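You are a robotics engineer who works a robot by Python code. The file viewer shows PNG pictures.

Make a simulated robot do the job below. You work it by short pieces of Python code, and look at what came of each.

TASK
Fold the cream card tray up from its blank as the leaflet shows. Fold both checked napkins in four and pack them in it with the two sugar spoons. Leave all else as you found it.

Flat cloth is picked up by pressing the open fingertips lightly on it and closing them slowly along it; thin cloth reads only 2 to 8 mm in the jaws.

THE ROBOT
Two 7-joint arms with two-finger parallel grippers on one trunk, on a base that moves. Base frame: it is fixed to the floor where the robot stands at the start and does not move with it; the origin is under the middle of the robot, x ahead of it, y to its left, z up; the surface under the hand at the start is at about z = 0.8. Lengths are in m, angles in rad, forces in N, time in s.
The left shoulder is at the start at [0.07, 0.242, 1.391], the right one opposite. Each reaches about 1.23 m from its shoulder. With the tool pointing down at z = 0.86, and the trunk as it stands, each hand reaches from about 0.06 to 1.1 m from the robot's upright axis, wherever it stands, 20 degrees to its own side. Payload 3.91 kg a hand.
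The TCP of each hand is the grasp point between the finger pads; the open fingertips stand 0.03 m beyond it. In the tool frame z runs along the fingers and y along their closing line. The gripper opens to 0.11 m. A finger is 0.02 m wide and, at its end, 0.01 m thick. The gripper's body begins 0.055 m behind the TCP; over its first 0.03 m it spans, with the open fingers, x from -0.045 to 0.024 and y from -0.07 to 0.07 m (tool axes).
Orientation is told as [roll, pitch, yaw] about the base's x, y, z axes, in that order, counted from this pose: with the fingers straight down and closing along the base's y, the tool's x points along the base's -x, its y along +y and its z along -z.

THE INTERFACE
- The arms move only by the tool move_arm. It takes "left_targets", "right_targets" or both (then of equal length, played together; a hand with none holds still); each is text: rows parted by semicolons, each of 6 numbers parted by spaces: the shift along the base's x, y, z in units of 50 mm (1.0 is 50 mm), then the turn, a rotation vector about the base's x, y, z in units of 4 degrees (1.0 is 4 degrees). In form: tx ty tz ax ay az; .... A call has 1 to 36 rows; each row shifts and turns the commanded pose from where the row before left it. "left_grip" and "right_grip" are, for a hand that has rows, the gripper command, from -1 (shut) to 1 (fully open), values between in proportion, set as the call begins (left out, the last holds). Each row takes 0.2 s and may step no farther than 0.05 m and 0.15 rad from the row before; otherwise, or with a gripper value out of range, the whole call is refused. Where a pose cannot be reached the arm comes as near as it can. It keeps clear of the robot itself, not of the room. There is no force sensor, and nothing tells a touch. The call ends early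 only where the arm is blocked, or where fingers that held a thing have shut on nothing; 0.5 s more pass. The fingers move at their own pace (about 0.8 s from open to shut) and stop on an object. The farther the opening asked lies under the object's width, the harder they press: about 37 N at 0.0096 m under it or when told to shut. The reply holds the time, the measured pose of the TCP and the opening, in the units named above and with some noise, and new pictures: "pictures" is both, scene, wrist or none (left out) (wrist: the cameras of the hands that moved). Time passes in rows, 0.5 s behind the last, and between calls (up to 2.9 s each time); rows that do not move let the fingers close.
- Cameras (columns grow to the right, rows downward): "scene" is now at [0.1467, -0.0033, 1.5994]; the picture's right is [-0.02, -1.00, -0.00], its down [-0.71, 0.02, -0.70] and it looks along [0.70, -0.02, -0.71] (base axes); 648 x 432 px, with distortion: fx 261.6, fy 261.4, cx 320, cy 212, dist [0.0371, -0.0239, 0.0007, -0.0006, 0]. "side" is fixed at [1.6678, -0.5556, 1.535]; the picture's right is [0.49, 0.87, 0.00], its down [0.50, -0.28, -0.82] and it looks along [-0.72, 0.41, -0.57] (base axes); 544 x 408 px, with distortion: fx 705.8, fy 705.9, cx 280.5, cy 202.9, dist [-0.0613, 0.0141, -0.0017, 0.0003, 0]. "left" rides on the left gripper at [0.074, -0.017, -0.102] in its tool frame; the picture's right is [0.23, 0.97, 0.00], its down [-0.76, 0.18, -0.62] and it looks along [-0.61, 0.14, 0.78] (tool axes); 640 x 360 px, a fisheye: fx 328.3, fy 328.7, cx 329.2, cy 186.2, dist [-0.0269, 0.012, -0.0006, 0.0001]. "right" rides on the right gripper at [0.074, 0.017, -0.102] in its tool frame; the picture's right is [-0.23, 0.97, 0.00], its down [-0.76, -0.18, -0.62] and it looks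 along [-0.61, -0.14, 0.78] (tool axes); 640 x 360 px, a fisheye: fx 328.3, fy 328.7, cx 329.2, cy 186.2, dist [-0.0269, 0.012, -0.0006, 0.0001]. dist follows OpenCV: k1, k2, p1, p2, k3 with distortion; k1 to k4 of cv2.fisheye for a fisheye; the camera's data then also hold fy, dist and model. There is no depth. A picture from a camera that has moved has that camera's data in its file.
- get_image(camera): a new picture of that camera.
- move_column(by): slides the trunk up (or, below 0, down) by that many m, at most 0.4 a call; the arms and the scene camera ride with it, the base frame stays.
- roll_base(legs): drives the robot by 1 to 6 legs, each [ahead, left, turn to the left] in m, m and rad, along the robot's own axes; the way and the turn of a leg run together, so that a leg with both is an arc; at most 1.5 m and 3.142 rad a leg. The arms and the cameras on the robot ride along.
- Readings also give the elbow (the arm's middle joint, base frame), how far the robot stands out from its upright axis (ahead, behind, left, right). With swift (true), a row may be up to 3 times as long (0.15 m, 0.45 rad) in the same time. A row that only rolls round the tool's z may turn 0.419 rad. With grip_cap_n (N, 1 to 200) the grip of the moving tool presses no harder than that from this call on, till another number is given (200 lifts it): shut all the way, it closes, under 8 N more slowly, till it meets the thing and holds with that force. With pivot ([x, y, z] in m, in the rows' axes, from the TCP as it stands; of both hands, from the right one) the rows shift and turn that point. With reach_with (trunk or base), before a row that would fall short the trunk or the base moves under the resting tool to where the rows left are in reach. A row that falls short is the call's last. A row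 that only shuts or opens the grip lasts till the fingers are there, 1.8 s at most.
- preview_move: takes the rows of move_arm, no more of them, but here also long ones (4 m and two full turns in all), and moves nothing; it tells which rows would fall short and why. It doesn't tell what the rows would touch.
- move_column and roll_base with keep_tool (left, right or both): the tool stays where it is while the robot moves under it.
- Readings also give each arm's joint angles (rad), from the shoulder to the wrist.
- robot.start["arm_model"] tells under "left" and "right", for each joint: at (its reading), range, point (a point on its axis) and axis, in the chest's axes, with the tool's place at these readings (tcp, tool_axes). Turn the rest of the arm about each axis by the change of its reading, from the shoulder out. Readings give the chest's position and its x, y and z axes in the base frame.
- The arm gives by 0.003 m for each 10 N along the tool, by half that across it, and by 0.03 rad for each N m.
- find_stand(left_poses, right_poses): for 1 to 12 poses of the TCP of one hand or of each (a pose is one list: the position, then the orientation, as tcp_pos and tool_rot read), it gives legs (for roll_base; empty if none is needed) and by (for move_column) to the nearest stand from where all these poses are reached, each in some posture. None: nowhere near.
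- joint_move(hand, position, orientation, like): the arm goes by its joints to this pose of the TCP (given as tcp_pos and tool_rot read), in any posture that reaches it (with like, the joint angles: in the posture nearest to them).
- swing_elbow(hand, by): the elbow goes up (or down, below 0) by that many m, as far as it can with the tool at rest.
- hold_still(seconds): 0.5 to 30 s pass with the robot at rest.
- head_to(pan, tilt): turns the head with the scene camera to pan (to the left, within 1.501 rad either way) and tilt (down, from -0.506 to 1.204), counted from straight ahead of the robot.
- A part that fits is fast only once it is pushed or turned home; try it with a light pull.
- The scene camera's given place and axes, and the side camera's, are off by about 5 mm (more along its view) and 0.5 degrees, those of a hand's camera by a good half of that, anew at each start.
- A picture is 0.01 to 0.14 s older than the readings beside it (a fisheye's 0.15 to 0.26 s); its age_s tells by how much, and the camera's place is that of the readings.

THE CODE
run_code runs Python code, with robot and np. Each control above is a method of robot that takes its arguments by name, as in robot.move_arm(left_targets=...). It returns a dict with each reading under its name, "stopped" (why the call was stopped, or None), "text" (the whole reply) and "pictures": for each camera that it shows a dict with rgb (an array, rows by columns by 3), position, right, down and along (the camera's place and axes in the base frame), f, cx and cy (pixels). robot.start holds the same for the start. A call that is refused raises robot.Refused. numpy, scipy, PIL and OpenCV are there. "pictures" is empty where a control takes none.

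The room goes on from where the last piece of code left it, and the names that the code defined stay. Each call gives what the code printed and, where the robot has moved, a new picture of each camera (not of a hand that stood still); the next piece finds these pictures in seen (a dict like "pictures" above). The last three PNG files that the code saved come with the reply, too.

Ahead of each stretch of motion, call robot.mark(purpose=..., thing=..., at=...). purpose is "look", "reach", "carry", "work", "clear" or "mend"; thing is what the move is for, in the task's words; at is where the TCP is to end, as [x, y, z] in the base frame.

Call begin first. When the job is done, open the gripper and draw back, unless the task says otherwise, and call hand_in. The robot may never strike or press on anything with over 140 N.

Request:
begin()

```text
The code runs in /workdir/runs/start0.
clock: 0.0
left_tcp_pos: [0.6032, 0.2164, 0.9821]
left_tool_rot: [0.002, 0.002, 0.0]
left_gripper_width: 0.11
left_joint angles: [0.4, 0.648, -0.579, 2.138, 0.834, -1.991, 0.86]
left_elbow: [0.271, 0.553, 0.994]
right_tcp_pos: [0.7531, -0.3456, 0.988]
right_tool_rot: [0.002, 0.002, -0.002]
right_gripper_width: 0.11
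right_joint angles: [0.674, 0.819, -0.726, 1.782, 1.028, -1.765, 0.656]
right_elbow: [0.334, -0.62, 1.105]
trunk travel left (down, up): [-0.836, 0.104]
robot x, y, heading: [0.0022, -0.0015, 0.001]
stands out: [0.81, 0.27, 0.65, 0.72]
chest position: [0.011, -0.0011, 1.3898]
chest axes: [[1.0, 0.0, -0.0079], [0.0, 1.0, 0.0008], [0.0079, -0.0008, 1.0]]
head pan, tilt: [-0.024, 0.782]
at 0 s; pictures: scene, right, left, side
```

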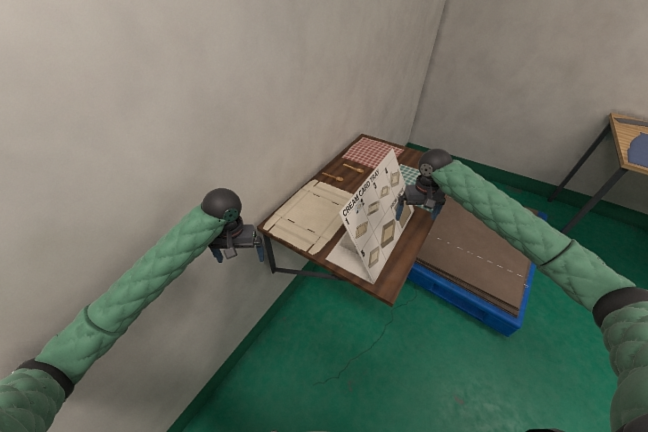

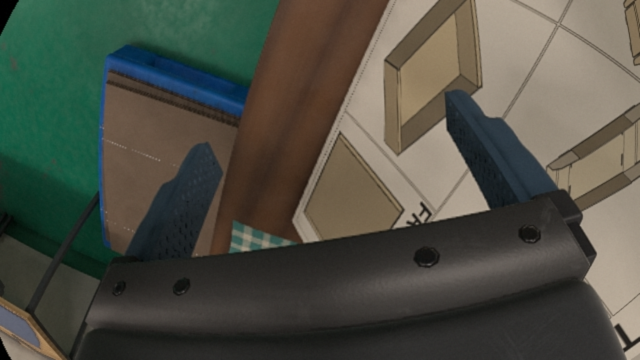

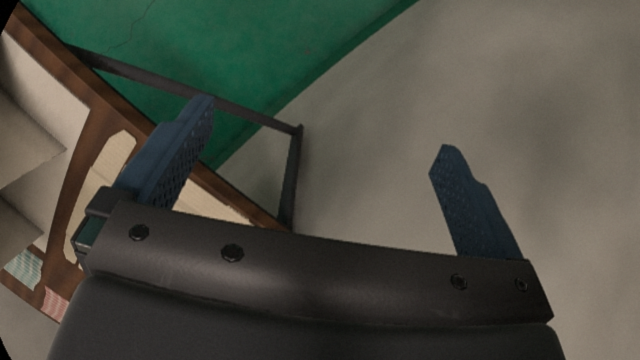

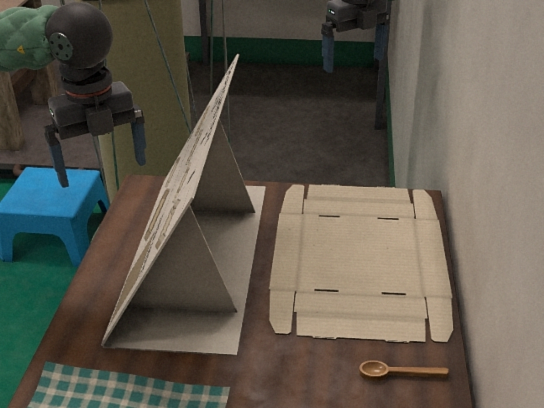

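```python
from PIL import Image
import cv2, json
print(robot.start.keys())
print(robot.start['text'])
P=robot.start['pictures']
for k,v in P.items():
    print(k,{a:(b if a!='rgb' else b.shape) for a,b in v.items()})
def save(img,name,box=None,s=1):
    if box is not None:
        img=img[box[1]:box[3],box[0]:box[2]]
    if s!=1: img=cv2.resize(img,None,fx=s,fy=s,interpolation=cv2.INTER_CUBIC)
    Image.fromarray(img).save(name)
save(P['scene']['rgb'],'a.png',(240,110,480,320),5)
save(P['side']['rgb'],'b.png',None,2.5)
print(robot.start['arm_model'])
print([m for m in dir(robot) if not m.startswith('_')])
```

```text
dict_keys(['stopped', 'text', 'clock', 'left_tcp_pos', 'left_tool_rot', 'left_gripper_width', 'left_joint angles', 'left_elbow', 'right_tcp_pos', 'right_tool_rot', 'right_gripper_width', 'right_joint angles', 'right_elbow', 'trunk travel left (down, up)', 'robot x, y, heading', 'stands out', 'chest position', 'chest axes', 'head pan, tilt', 'pictures', 'arm_model'])
clock: 0.0
left_tcp_pos: [0.6032, 0.2164, 0.9821]
left_tool_rot: [0.002, 0.002, 0.0]
left_gripper_width: 0.11
left_joint angles: [0.4, 0.648, -0.579, 2.138, 0.834, -1.991, 0.86]
left_elbow: [0.271, 0.553, 0.994]
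right_tcp_pos: [0.7531, -0.3456, 0.988]
right_tool_rot: [0.002, 0.002, -0.002]
right_gripper_width: 0.11
right_joint angles: [0.674, 0.819, -0.726, 1.782, 1.028, -1.765, 0.656]
right_elbow: [0.334, -0.62, 1.105]
trunk travel left (down, up): [-0.836, 0.104]
robot x, y, heading: [0.0022, -0.0015, 0.001]
stands out: [0.81, 0.27, 0.65, 0.72]
chest position: [0.011, -0.0011, 1.3898]
chest axes: [[1.0, 0.0, -0.0079], [0.0, 1.0, 0.0008], [0.0079, -0.0008, 1.0]]
head pan, tilt: [-0.024, 0.782]
scene {'position': array([ 0.1467, -0.0033,  1.5994]), 'right': array([-2.380e-02, -9.997e-01, -6.000e-04]), 'down': array([-0.7096,  0.0173, -0.7044]), 'along': array([ 0.7042, -0.0163, -0.7098]), 'f': 261.6, 'cx': 320.0, 'cy': 212.0, 'fy': 261.4, 'dist': array([ 0.0371, -0.0239,  0.0007, -0.0006,  0.    ]), 'model': 'radial', 'age_s': 0.03, 'rgb': (432, 648, 3)}
right {'position': array([ 0.6797, -0.3285,  1.0911]), 'right': array([0.2288, 0.9734, 0.0017]), 'down': array([ 0.762 , -0.1802,  0.622 ]), 'along': array([ 0.6058, -0.1411, -0.783 ]), 'f': 328.3, 'cx': 329.2, 'cy': 186.2, 'fy': 328.7, 'dist': array([-0.0269,  0.012 , -0.0006,  0.0001]), 'model': 'fisheye', 'age_s': 0.214, 'rgb': (360, 640, 3)}
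left {'position': array([0.5304, 0.1991, 1.0856]), 'right': array([-0.2273,  0.9738,  0.0013]), 'down': array([0.762, 0.177, 0.623]), 'along': array([ 0.6065,  0.1426, -0.7822]), 'f': 328.3, 'cx': 329.2, 'cy': 186.2, 'fy': 328.7, 'dist': array([-0.0269,  0.012 , -0.0006,  0.0001]), 'model': 'fisheye', 'age_s': 0.231, 'rgb': (360, 640, 3)}
side {'position': array([ 1.6678, -0.5556,  1.535 ]), 'right': array([0.493, 0.87 , 0.   ]), 'down': array([ 0.4953, -0.2806, -0.8222]), 'along': array([-0.7153,  0.4053, -0.5692]), 'f': 705.8, 'cx': 280.5, 'cy': 202.9, 'fy': 705.9, 'dist': array([-0.0613,  0.0141, -0.0017,  0.0003,  0.    ]), 'model': 'radial', 'age_s': 0.08, 'rgb': (408, 544, 3)}
{'left': {'at': [0.39898, 0.64752, -0.57893, 2.13838, 0.83357, -1.99229, 0.86115], 'range': [[-1.15192, 2.96706], [-0.40143, 2.56563], [-2.56563, 2.56563], [0.03491, 2.51327], [-2.86234, 2.86234], [-2.00713, 2.00713], [-3.00197, 3.00197]], 'point': [[0.0589, 0.157, 0.0011], [0.0589, 0.2436, 0.001], [0.1102, 0.3414, -0.1179], [0.2631, 0.5533, -0.3943], [0.3849, 0.4529, -0.3498], [0.5847, 0.218, -0.2079], [0.5855, 0.218, -0.2629]], 'axis': [[0.0, -1.0, 0.0008], [0.9183, 0.0003, 0.3959], [-0.3157, -0.6026, 0.7329], [-0.3026, -0.6682, -0.6797], [-0.5886, 0.6919, -0.4182], [-0.7585, -0.6516, -0.0107], [-0.0146, 0.0006, 0.9999]], 'slides': [False, False, False, False, False, False, False], 'tcp': [0.5875, 0.2179, -0.3979], 'tool_axes': [[-0.9999, -0.0002, -0.0146], [-0.0002, 1.0, -0.0006], [0.0146, -0.0006, -0.9999]]}, 'right': {'at': [0.6737, 0.81769, -0.72623, 1.78216, 1.02782, -1.76453, 0.65624], 'range': [[-1.15192, 2.96706], [-0.40143, 2.56563], [-2.56563, 2.56563], [0.03491, 2.51327], [-2.86234, 2.86234], [-2.00713, 2.00713], [-3.00197, 3.00197]], 'point': [[0.0589, -0.1548, 0.0013], [0.0589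, -0.2414, 0.0014], [0.1288, -0.3598, -0.0847], [0.3248, -0.6193, -0.282], [0.4713, -0.5469, -0.2679], [0.7346, -0.3442, -0.1988], [0.7354, -0.3441, -0.2538]], 'axis': [[0.0, -1.0, 0.0008], [-0.7766, -0.0005, -0.63], [0.4309, -0.73, -0.5305], [0.1719, -0.5107, 0.8424], [0.7758, 0.5972, 0.2037], [0.6087, -0.7934, 0.0082], [0.014, 0.0005, -0.9999]], 'slides': [False, False, False, False, False, False, False], 'tcp': [0.7373, -0.3441, -0.3888], 'tool_axes': [[-0.9999, 0.0018, -0.014], [0.0018, 1.0, 0.0005], [0.014, 0.0005, -0.9999]]}}
['Refused', 'start']
at 0 s; pictures: a.png, b.png
```

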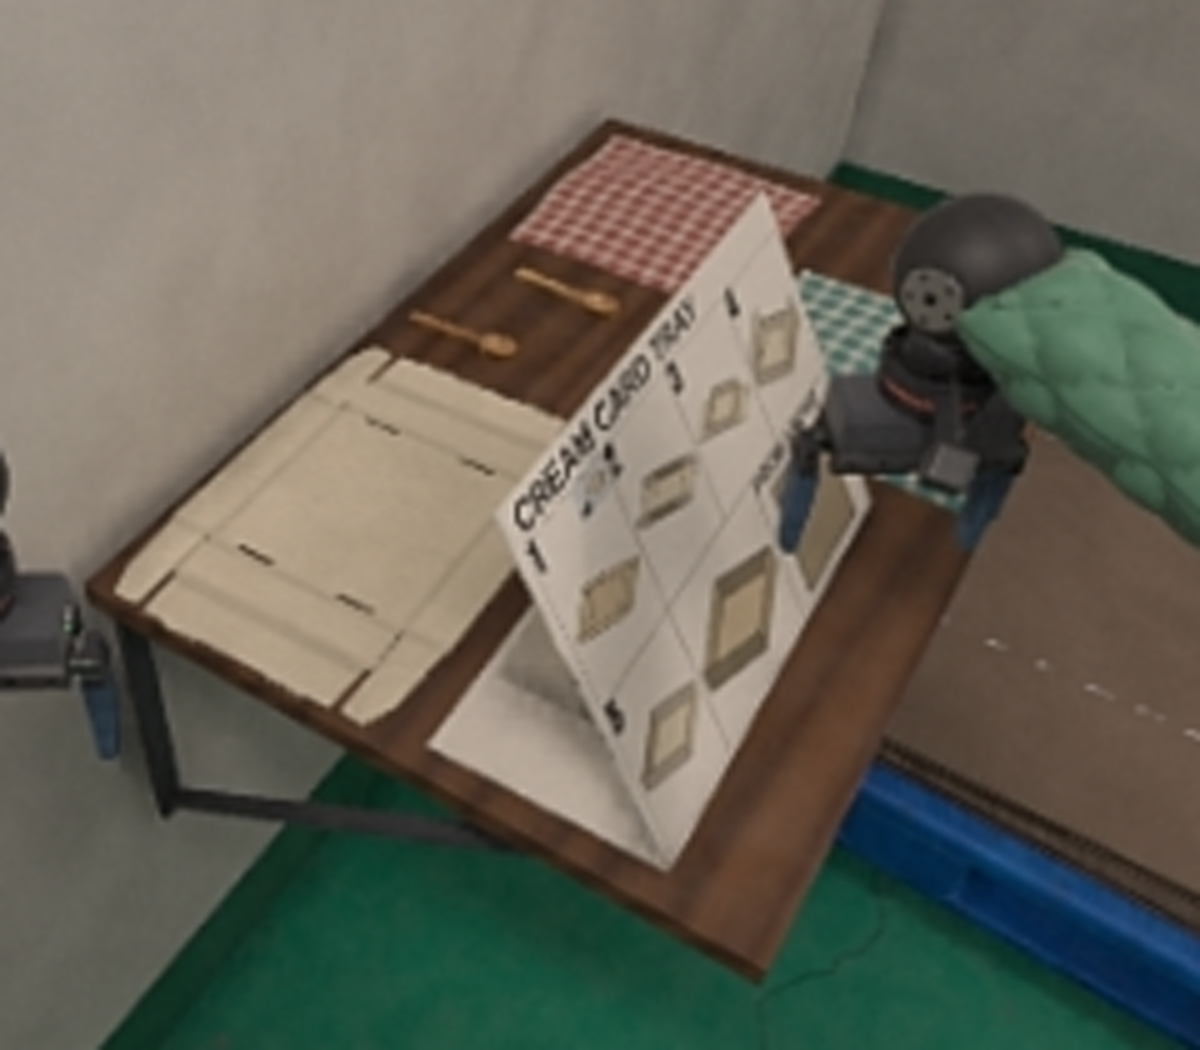

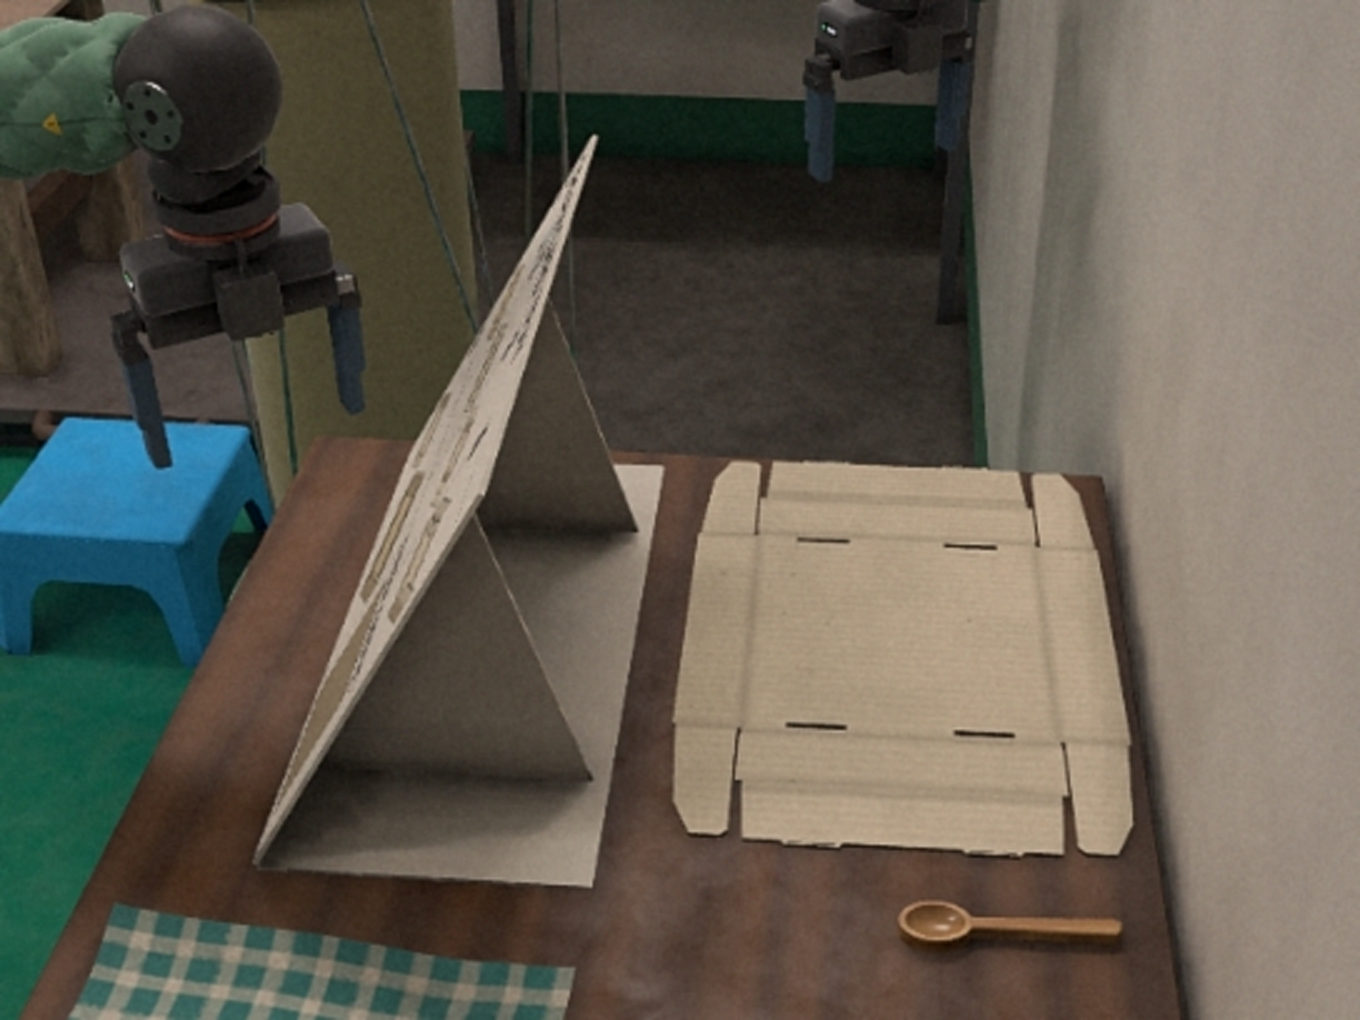

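```python
import numpy as np
np.set_printoptions(precision=4,suppress=True,linewidth=150)
from scipy.spatial.transform import Rotation as Rot
def K(c): return np.array([[c['f'],0,c['cx']],[0,c.get('fy',c['f']),c['cy']],[0,0,1.]])
def Rc(c):
    R=np.array([c['right'],c['down'],c['along']],float)
    u,s,vt=np.linalg.svd(R); return u@vt
def ray(c,uv):
    uv=np.array(uv,float).reshape(-1,1,2)
    if c['model']=='fisheye': n=cv2.fisheye.undistortPoints(uv,K(c),np.array(c['dist'],float).reshape(4,1))
    else: n=cv2.undistortPointsIter(uv,K(c),np.array(c['dist'],float),None,None,(cv2.TERM_CRITERIA_COUNT|cv2.TERM_CRITERIA_EPS,50,1e-9))
    n=n.reshape(-1,2); d=np.c_[n,np.ones(len(n))]@Rc(c)
    return d/np.linalg.norm(d,axis=1,keepdims=True)
def bp(c,uv,z):
    d=ray(c,uv); p=np.array(c['position']); t=(z-p[2])/d[:,2]
    r=p+d*t[:,None]; return r[0] if np.ndim(uv)==1 else r
def proj(c,X):
    X0=np.array(X,float); X=(X0.reshape(-1,3)-c['position'])@Rc(c).T
    if c['model']=='fisheye':
        r=np.hypot(X[:,0],X[:,1]); th=np.arctan2(r,X[:,2]); k=c['dist']
        td=th*(1+k[0]*th**2+k[1]*th**4+k[2]*th**6+k[3]*th**8)
        uv=np.c_[c['f']*td*X[:,0]/np.maximum(r,1e-12)+c['cx'],c['fy']*td*X[:,1]/np.maximum(r,1e-12)+c['cy']]
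    else:
        uv=cv2.projectPoints(X.reshape(-1,1,3),np.zeros(3),np.zeros(3),K(c),np.array(c['dist'],float))[0].reshape(-1,2)
    return uv[0] if X0.ndim==1 else uv
def tri(obs):
    A=np.zeros((3,3));b=np.zeros(3);L=[]
    for c,uv in obs:
        d=ray(c,uv)[0];M=np.eye(3)-np.outer(d,d);A+=M;b+=M@c['position'];L.append((M,c['position']))
    X=np.linalg.solve(A,b); return X,[float(np.linalg.norm(M@(X-p))) for M,p in L]
sc=P['scene'];sd=P['side']
def a_(x,y): return (240+(x+.5)/5-.5,110+(y+.5)/5-.5)
def b_(x,y): return ((x+.5)/2.5-.5,(y+.5)/2.5-.5)
pairs={'shelf wall near':((88,583),(1102,477)),'shelf front near':((765,968),(316,437)),
'leaf top near':((497,515),(596,136)),'leaf top far':((763,192),(481,496)),'leaf base near back':((429,745),(663,466)),
'slot near wall':((255,554),(970,546)),'slot near front':((354,603),(823,540)),'slot far wall':((383,427),(984,734)),'slot far front':((478,466),(816,726)),
'spoon bowl':((497,345),(935,922)),'spoon end':((412,316),(1120,928)),'green corner':((806,272),(573,968))}
for k,(a,b) in pairs.items():
    X,e=tri([(sc,a_(*a)),(sd,b_(*b))]); print(k,X,np.round(e,4))
```

```text
shelf wall near [0.8636 0.2388 0.8048] [0.0043 0.0043]
shelf front near [ 0.5217 -0.2451  0.8053] [0.0037 0.0037]
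leaf top near [ 0.6683 -0.07    1.0696] [0.0006 0.0006]
leaf top far [ 1.0144 -0.3018  1.0623] [0.0039 0.0039]
leaf base near back [ 0.6929 -0.036   0.8089] [0.0007 0.0007]
slot near wall [0.8874 0.1021 0.8073] [0.0011 0.0011]
slot near front [0.8303 0.0183 0.8076] [0.001 0.001]
slot far wall [ 1.0472 -0.0058  0.8037] [0.0012 0.0012]
slot far front [ 0.9907 -0.0906  0.8047] [0.0003 0.0003]
spoon bowl [ 1.1596 -0.1208  0.8071] [0.0012 0.0012]
spoon end [ 1.2121 -0.0374  0.8056] [0.0009 0.0009]
green corner [ 1.1537 -0.3682  0.9005] [0.0313 0.0313]
at 0 s; pictures: none, as the robot has not moved
```

```python
ZT=0.803
ang=np.arctan2(-0.0058-0.1021-0.0906-0.0183,1.0472-0.8874+0.9907-0.8303);print(np.degrees(ang))
U=np.array([np.cos(ang),np.sin(ang),0]);V=np.array([-np.sin(ang),np.cos(ang),0]);Z=np.array([0,0,1.])
O=np.array([0.8636,0.2388,0])
def W(u,v,z): return O+u*U+v*V+z*Z
def S(X): X=np.array(X)-O; return np.stack([X@U,X@V,X@Z],-1)
def rect(c,o,e1,e2,w,h,res):
    xs=np.arange(int(w/res))*res;ys=np.arange(int(h/res))*res
    G=o+xs[None,:,None]*e1+ys[:,None,None]*e2
    uv=proj(c,G.reshape(-1,3)).reshape(len(ys),len(xs),2).astype(np.float32)
    return cv2.remap(c['rgb'],uv[...,0],uv[...,1],cv2.INTER_CUBIC)
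def ortho(c,u0,u1,v0,v1,z=None,res=0.001,grid=0.1):
    if z is None: z=ZT
    im=rect(c,W(u0,v1,z),U,-V,u1-u0,v1-v0,res).copy()
    if grid:
        ov=im.copy()
        for u in np.arange(np.ceil(u0/grid)*grid,u1,grid):
            x=int(round((u-u0)/res));cv2.line(ov,(x,0),(x,im.shape[0]),(0,255,255),1);cv2.putText(im,'%.2f'%u,(x+2,12),0,0.4,(255,255,0),1);cv2.putText(ov,'%.2f'%u,(x+2,12),0,0.4,(255,255,0),1)
        for v in np.arange(np.ceil(v0/grid)*grid,v1,grid):
            y=int(round((v1-v)/res));cv2.line(ov,(0,y),(im.shape[1],y),(0,255,255),1);cv2.putText(im,'%.2f'%v,(2,y-2),0,0.4,(255,255,0),1);cv2.putText(ov,'%.2f'%v,(2,y-2),0,0.4,(255,255,0),1)
        im=cv2.addWeighted(im,0.7,ov,0.3,0)
    return im
def avg(cam,n=8):
    L=[robot.get_image(camera=cam)['pictures'][cam] for i in range(n)]
    c=dict(L[-1]);c['rgb']=np.mean([l['rgb'].astype(float) for l in L],0).round().astype(np.uint8);return c
sc0=avg('scene');sd0=avg('side')
save(ortho(sc0,-0.1,1.3,-0.7,0.1),'a.png')
save(ortho(sd0,-0.1,0.8,-0.7,0.1),'b.png')
lb1=bp(sc0,a_(668,868),ZT+.002);lb2=bp(sd0,b_(256,863),ZT+.002)
print(S(lb1),S(lb2),S([0.6683,-0.07,1.0696]),S([1.0144,-0.3018,1.0623]),S([0.6929,-0.036,0.8089]))
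t1=np.array([0.6683,-0.07,1.068]);e1=lb2-lb1;Lw=np.linalg.norm(e1);e1/=Lw;e2=lb1-t1;e2-=e1*(e2@e1);Lh=np.linalg.norm(e2);e2/=Lh
print(Lw,Lh)
save(rect(sc0,t1-0.02*e1-0.02*e2,e1,e2,Lw+.04,Lh+.04,0.0004),'c.png')
```

```text
-34.101018587529
[ 0.0181 -0.5082  0.805 ] [ 0.4326 -0.5144  0.805 ] [ 0.0114 -0.3652  1.0696] [ 0.428  -0.3631  1.0623] [ 0.0127 -0.3233  0.8089]
0.4145524467792246 0.2992925107981358
at 0 s; pictures: a.png, b.png, c.png
```

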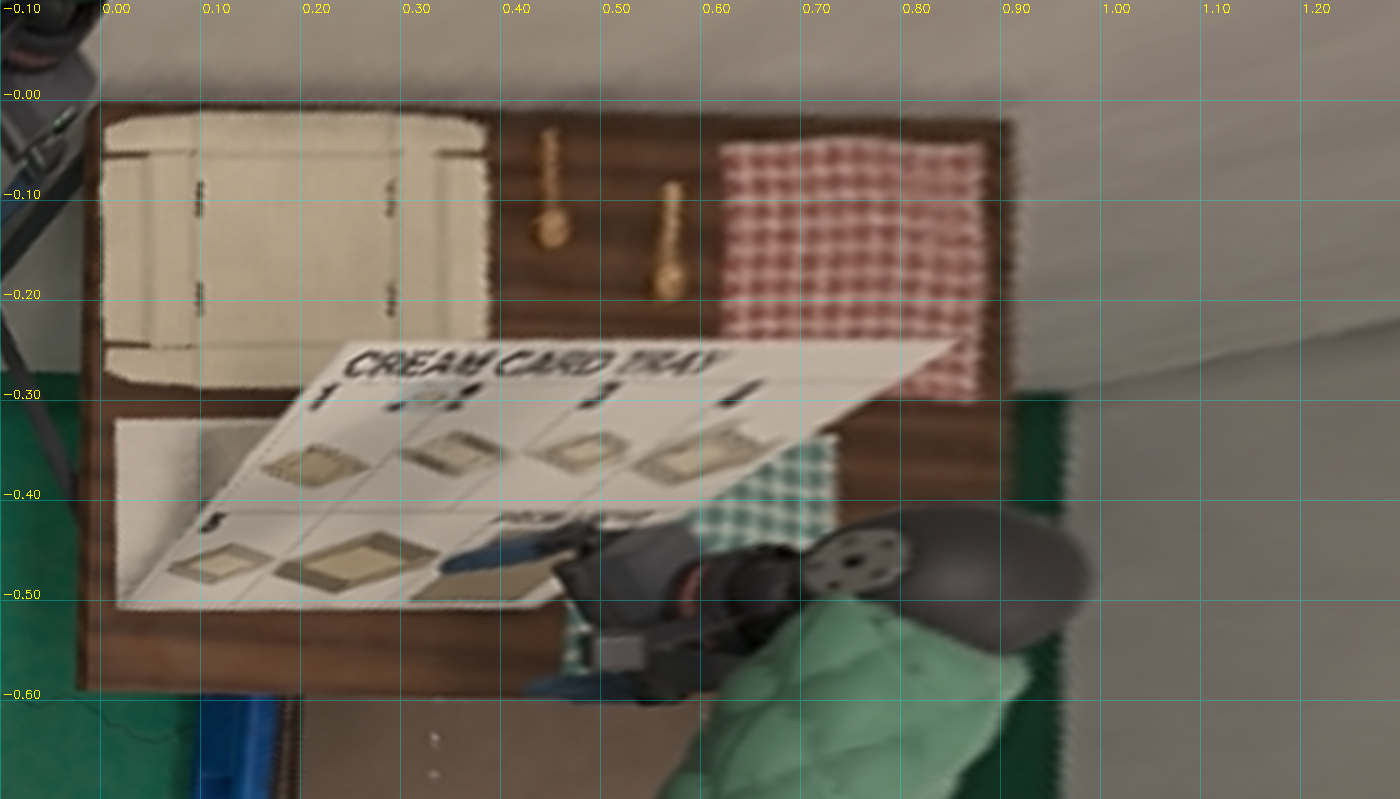

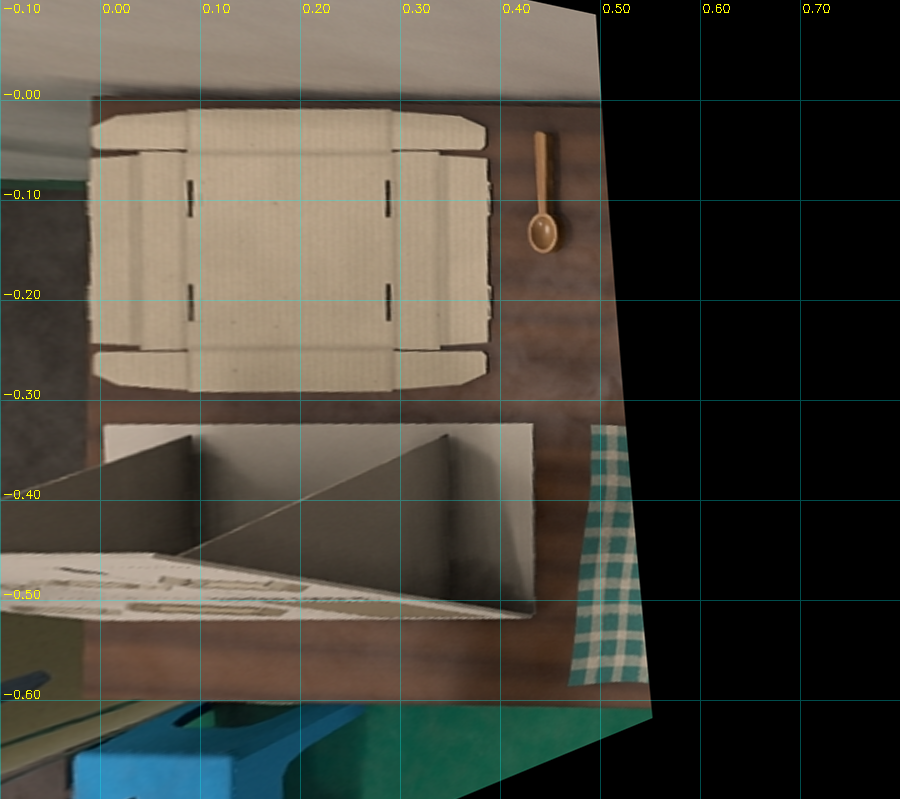

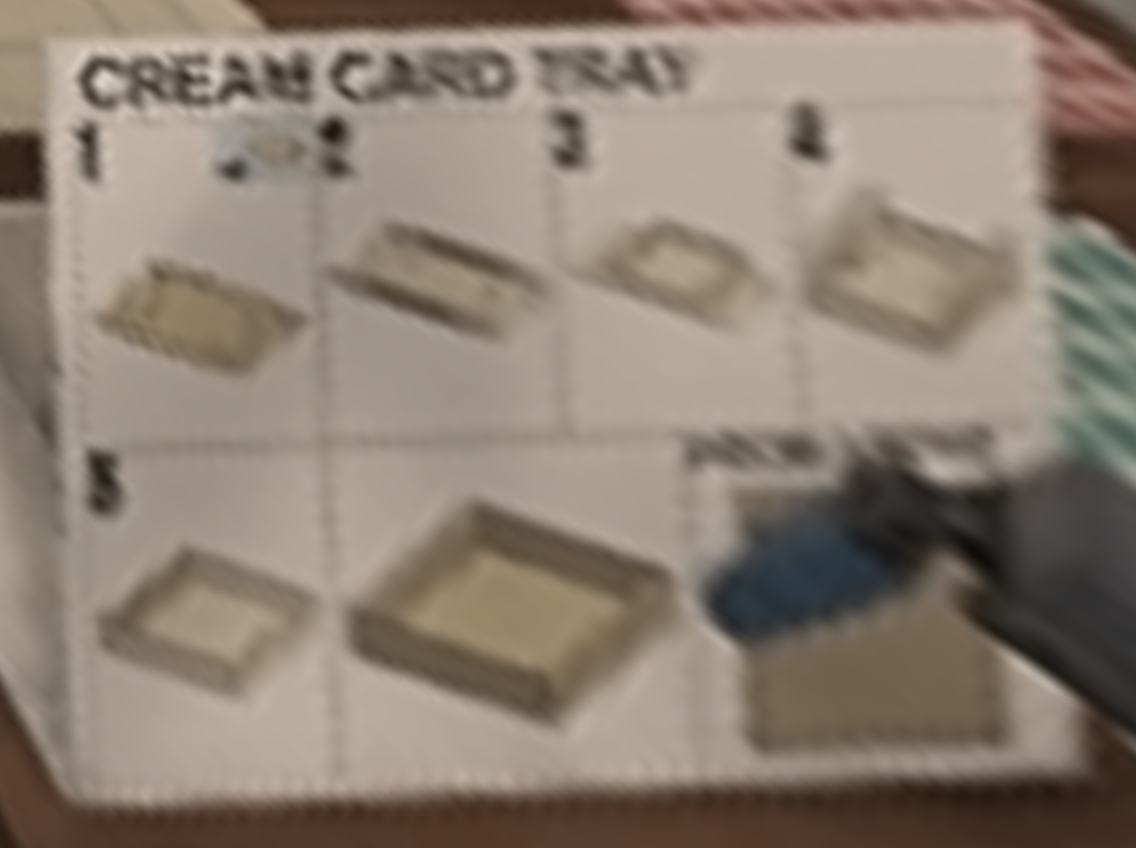

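```python
rc0=avg('right',6)
save(rect(rc0,t1-0.02*e1-0.02*e2,e1,e2,Lw+.04,Lh+.04,0.0004),'c.png')
save(ortho(sc0,-1.2,2.0,-2.6,0.3,z=0.0,res=0.0025,grid=0.2),'a.png')
save(sc0['rgb'],'b.png',None,2.4)
print(S([0,0,0]),S(sd0['position']))
```

```text
[-0.5812 -0.6819  0.    ] [ 1.1113 -0.2069  1.535 ]
at 0 s; pictures: c.png, a.png, b.png
```

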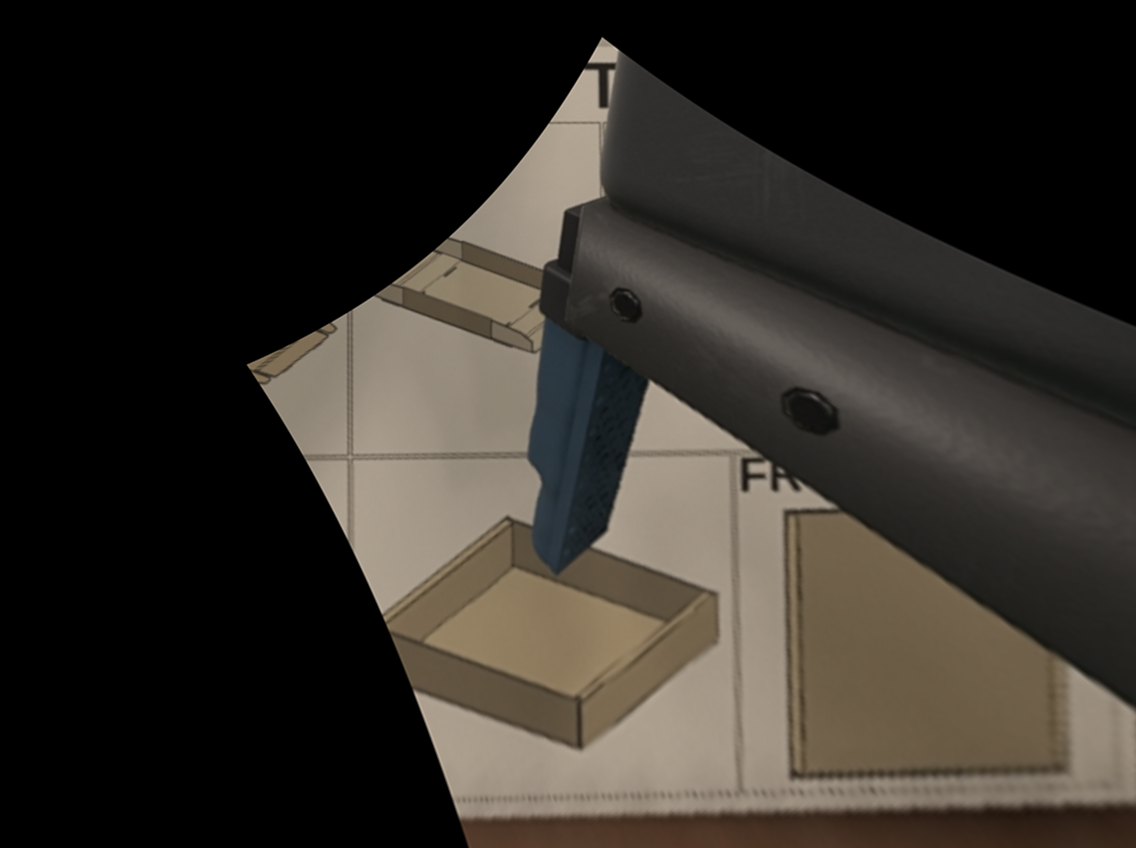

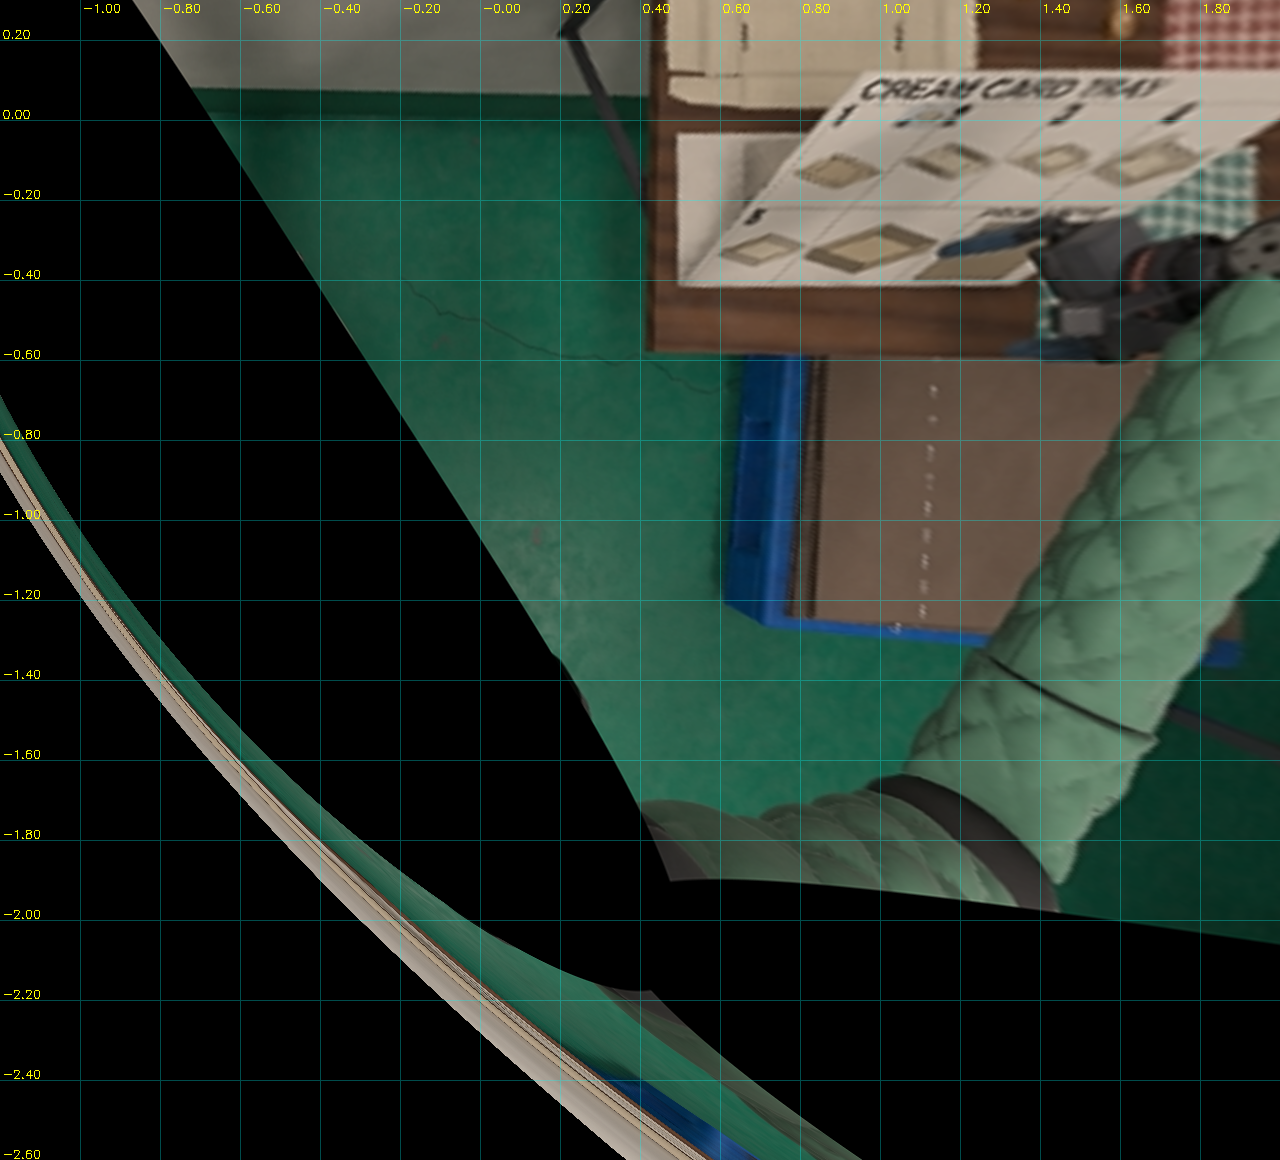

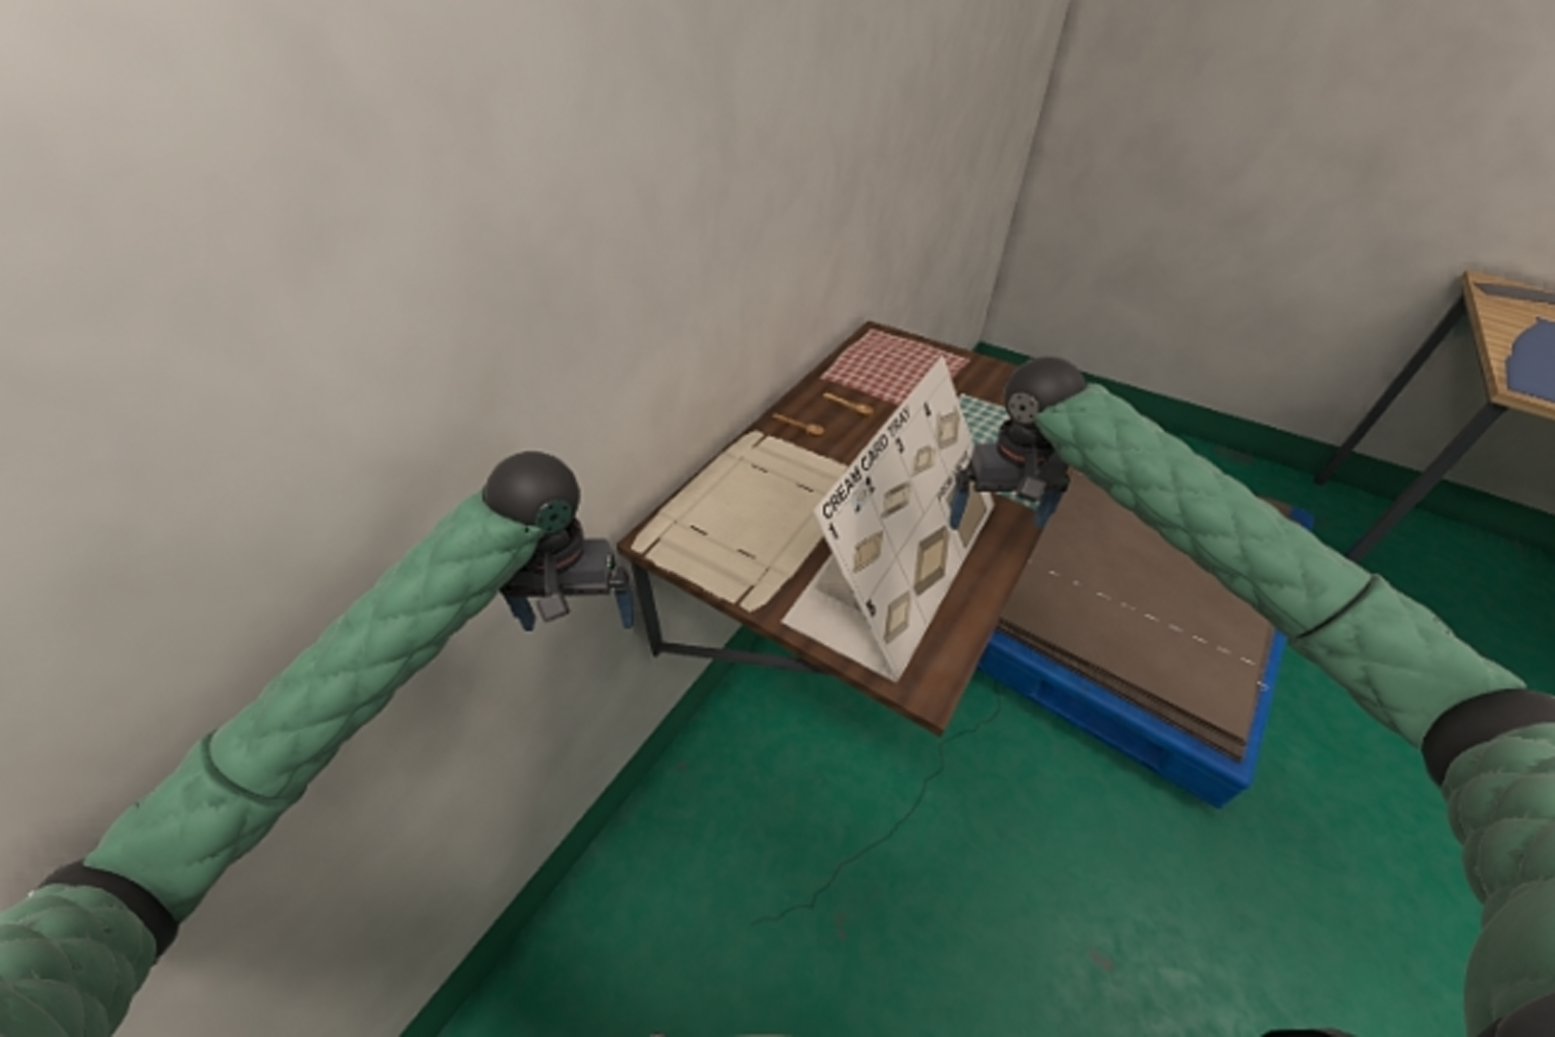

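```python
sd0=avg('side',24);sc0=avg('scene',16)
save(ortho(sd0,-0.03,0.42,-0.32,0.02,z=0.806,res=0.0003,grid=0.05),'a.png')
save(sd0['rgb'],'b.png',(260,175,470,355),7)
save(sc0['rgb'],'c.png',(250,170,370,265),11)
```

```text
at 0 s; pictures: a.png, b.png, c.png
```

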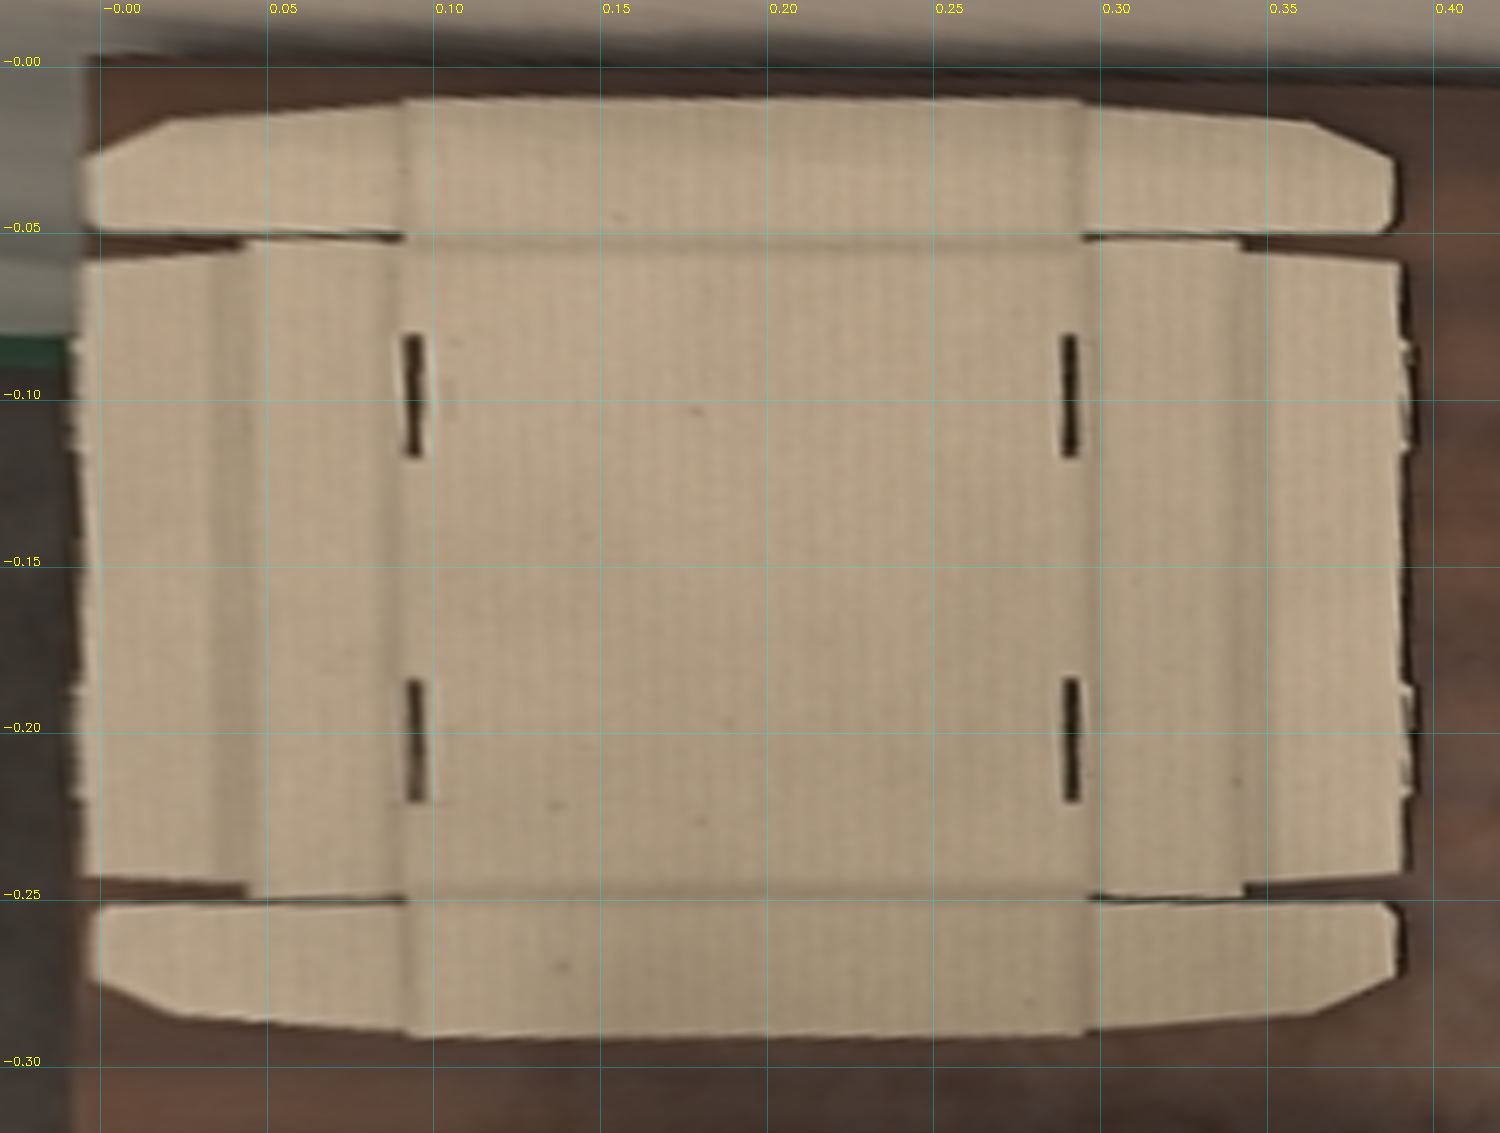

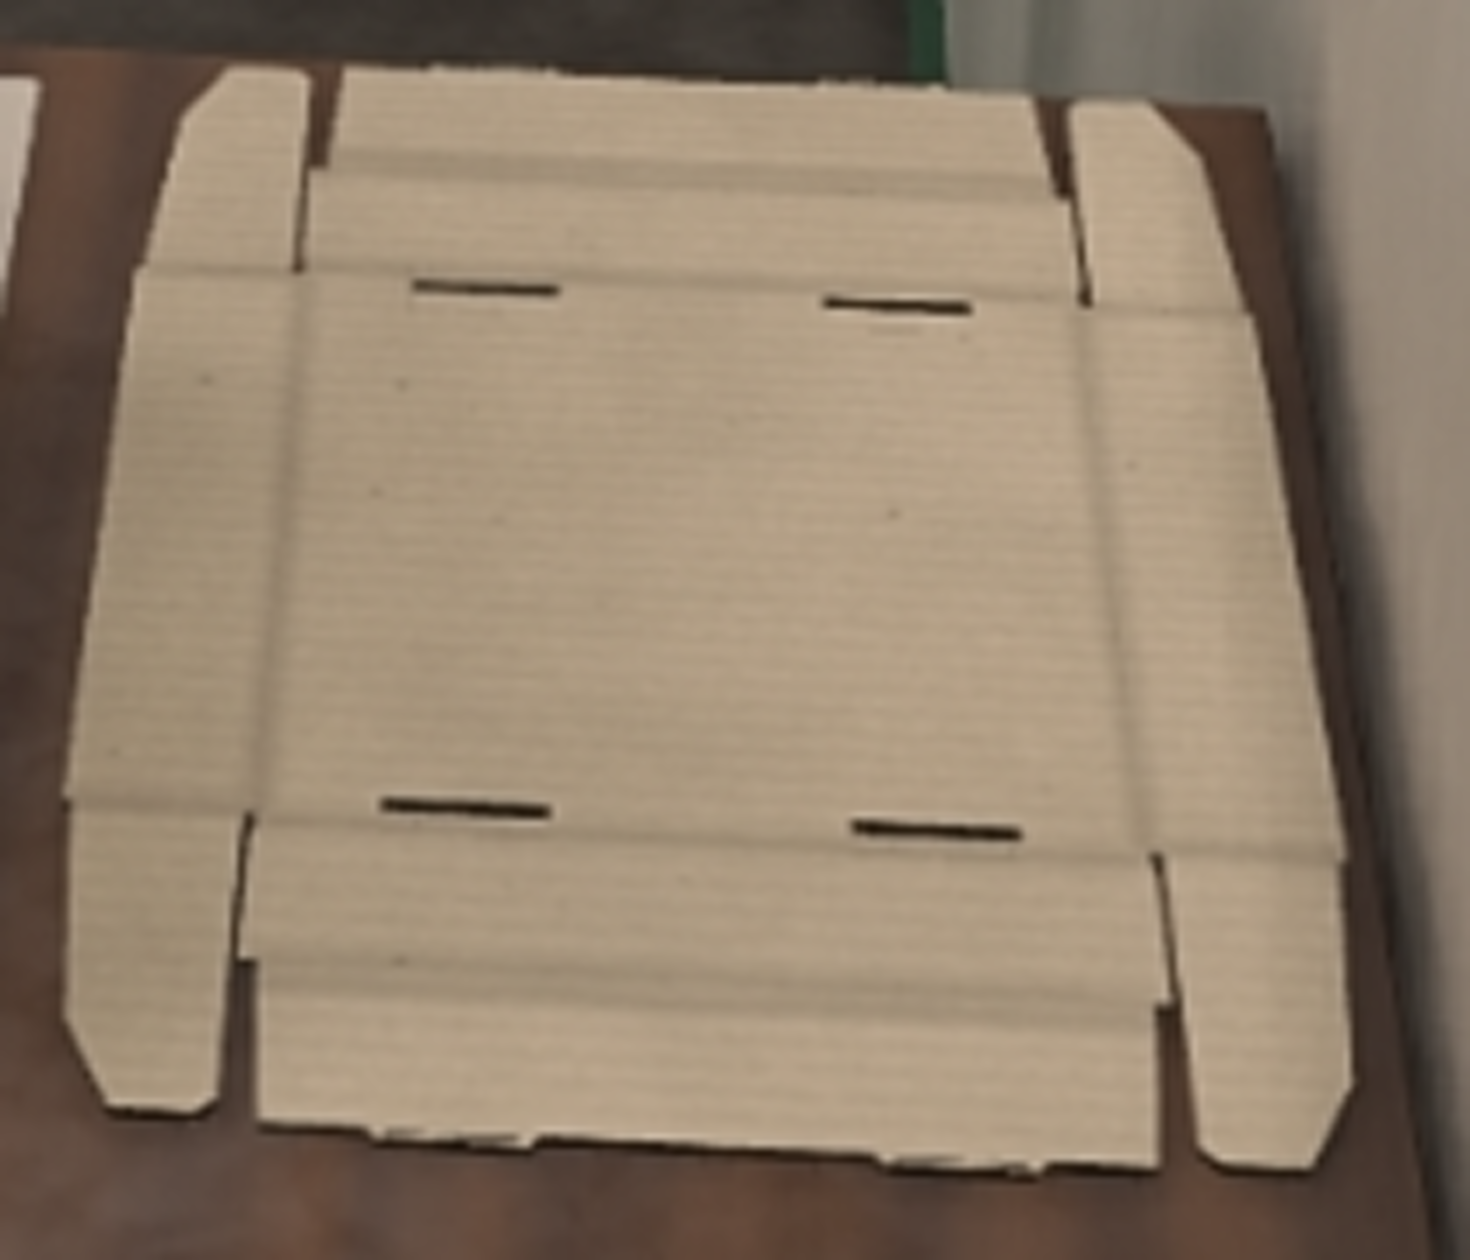

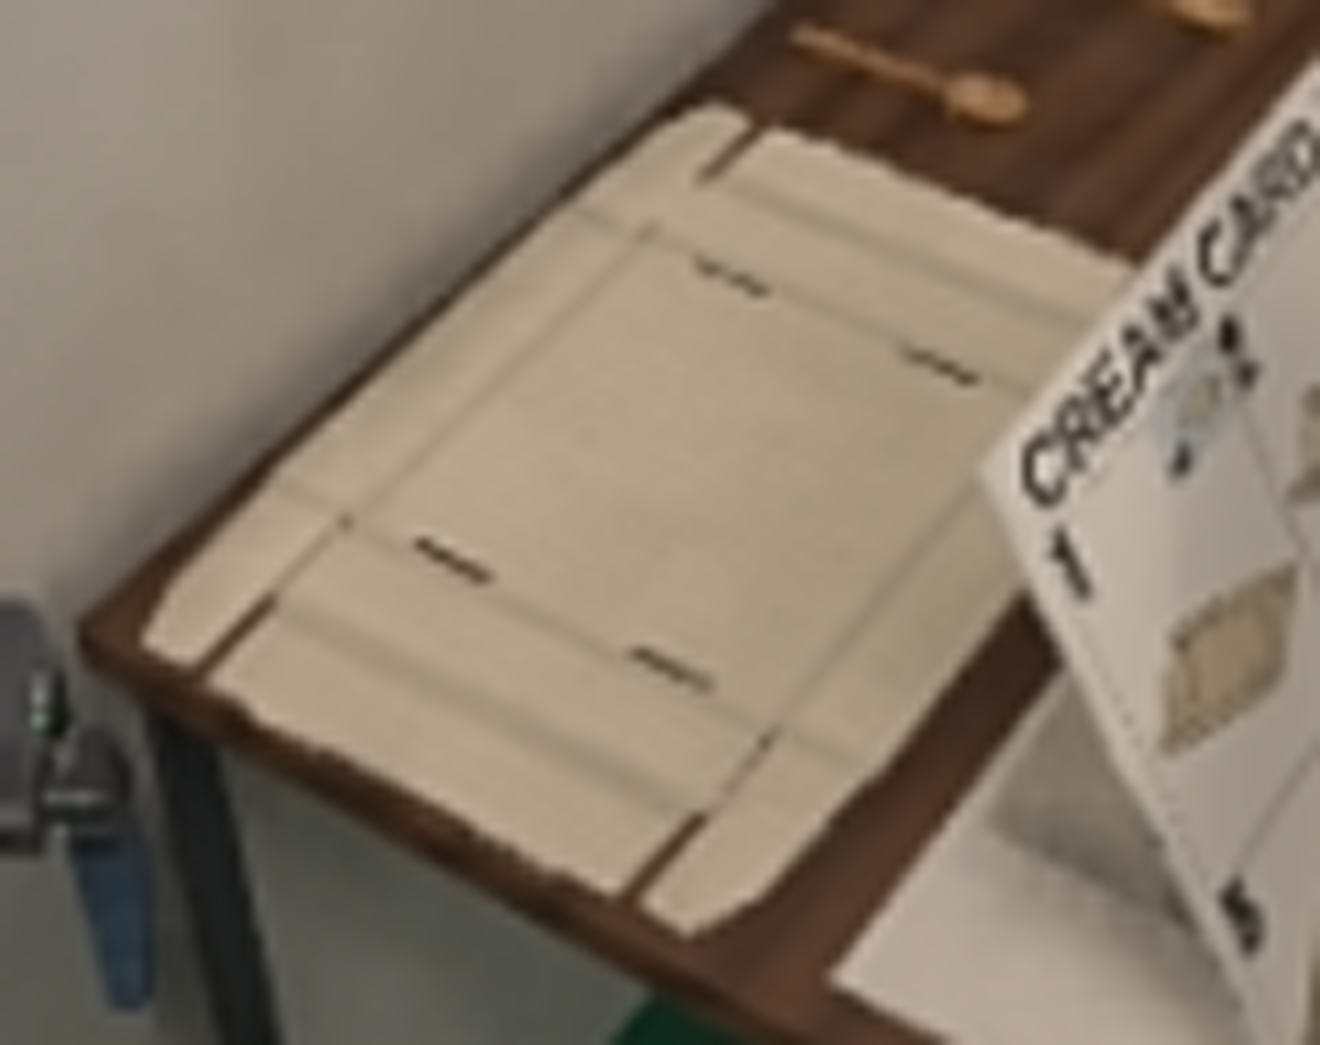

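```python
rc0=avg('right',8);lc0=avg('left',8)
save(sd0['rgb'],'a.png',(20,0,170,200),7)
im=np.hstack([rc0['rgb'][70:270,110:260],rc0['rgb'][70:270,420:580]])
im2=np.hstack([lc0['rgb'][70:270,90:240],lc0['rgb'][70:270,400:560]])
g=lambda im,ga=0.6:(255*(im/255.)**ga).astype(np.uint8)
save(g(im),'b.png',None,4.5);save(g(im2),'c.png',None,4.5)
```

```text
at 0 s; pictures: a.png, b.png, c.png
```

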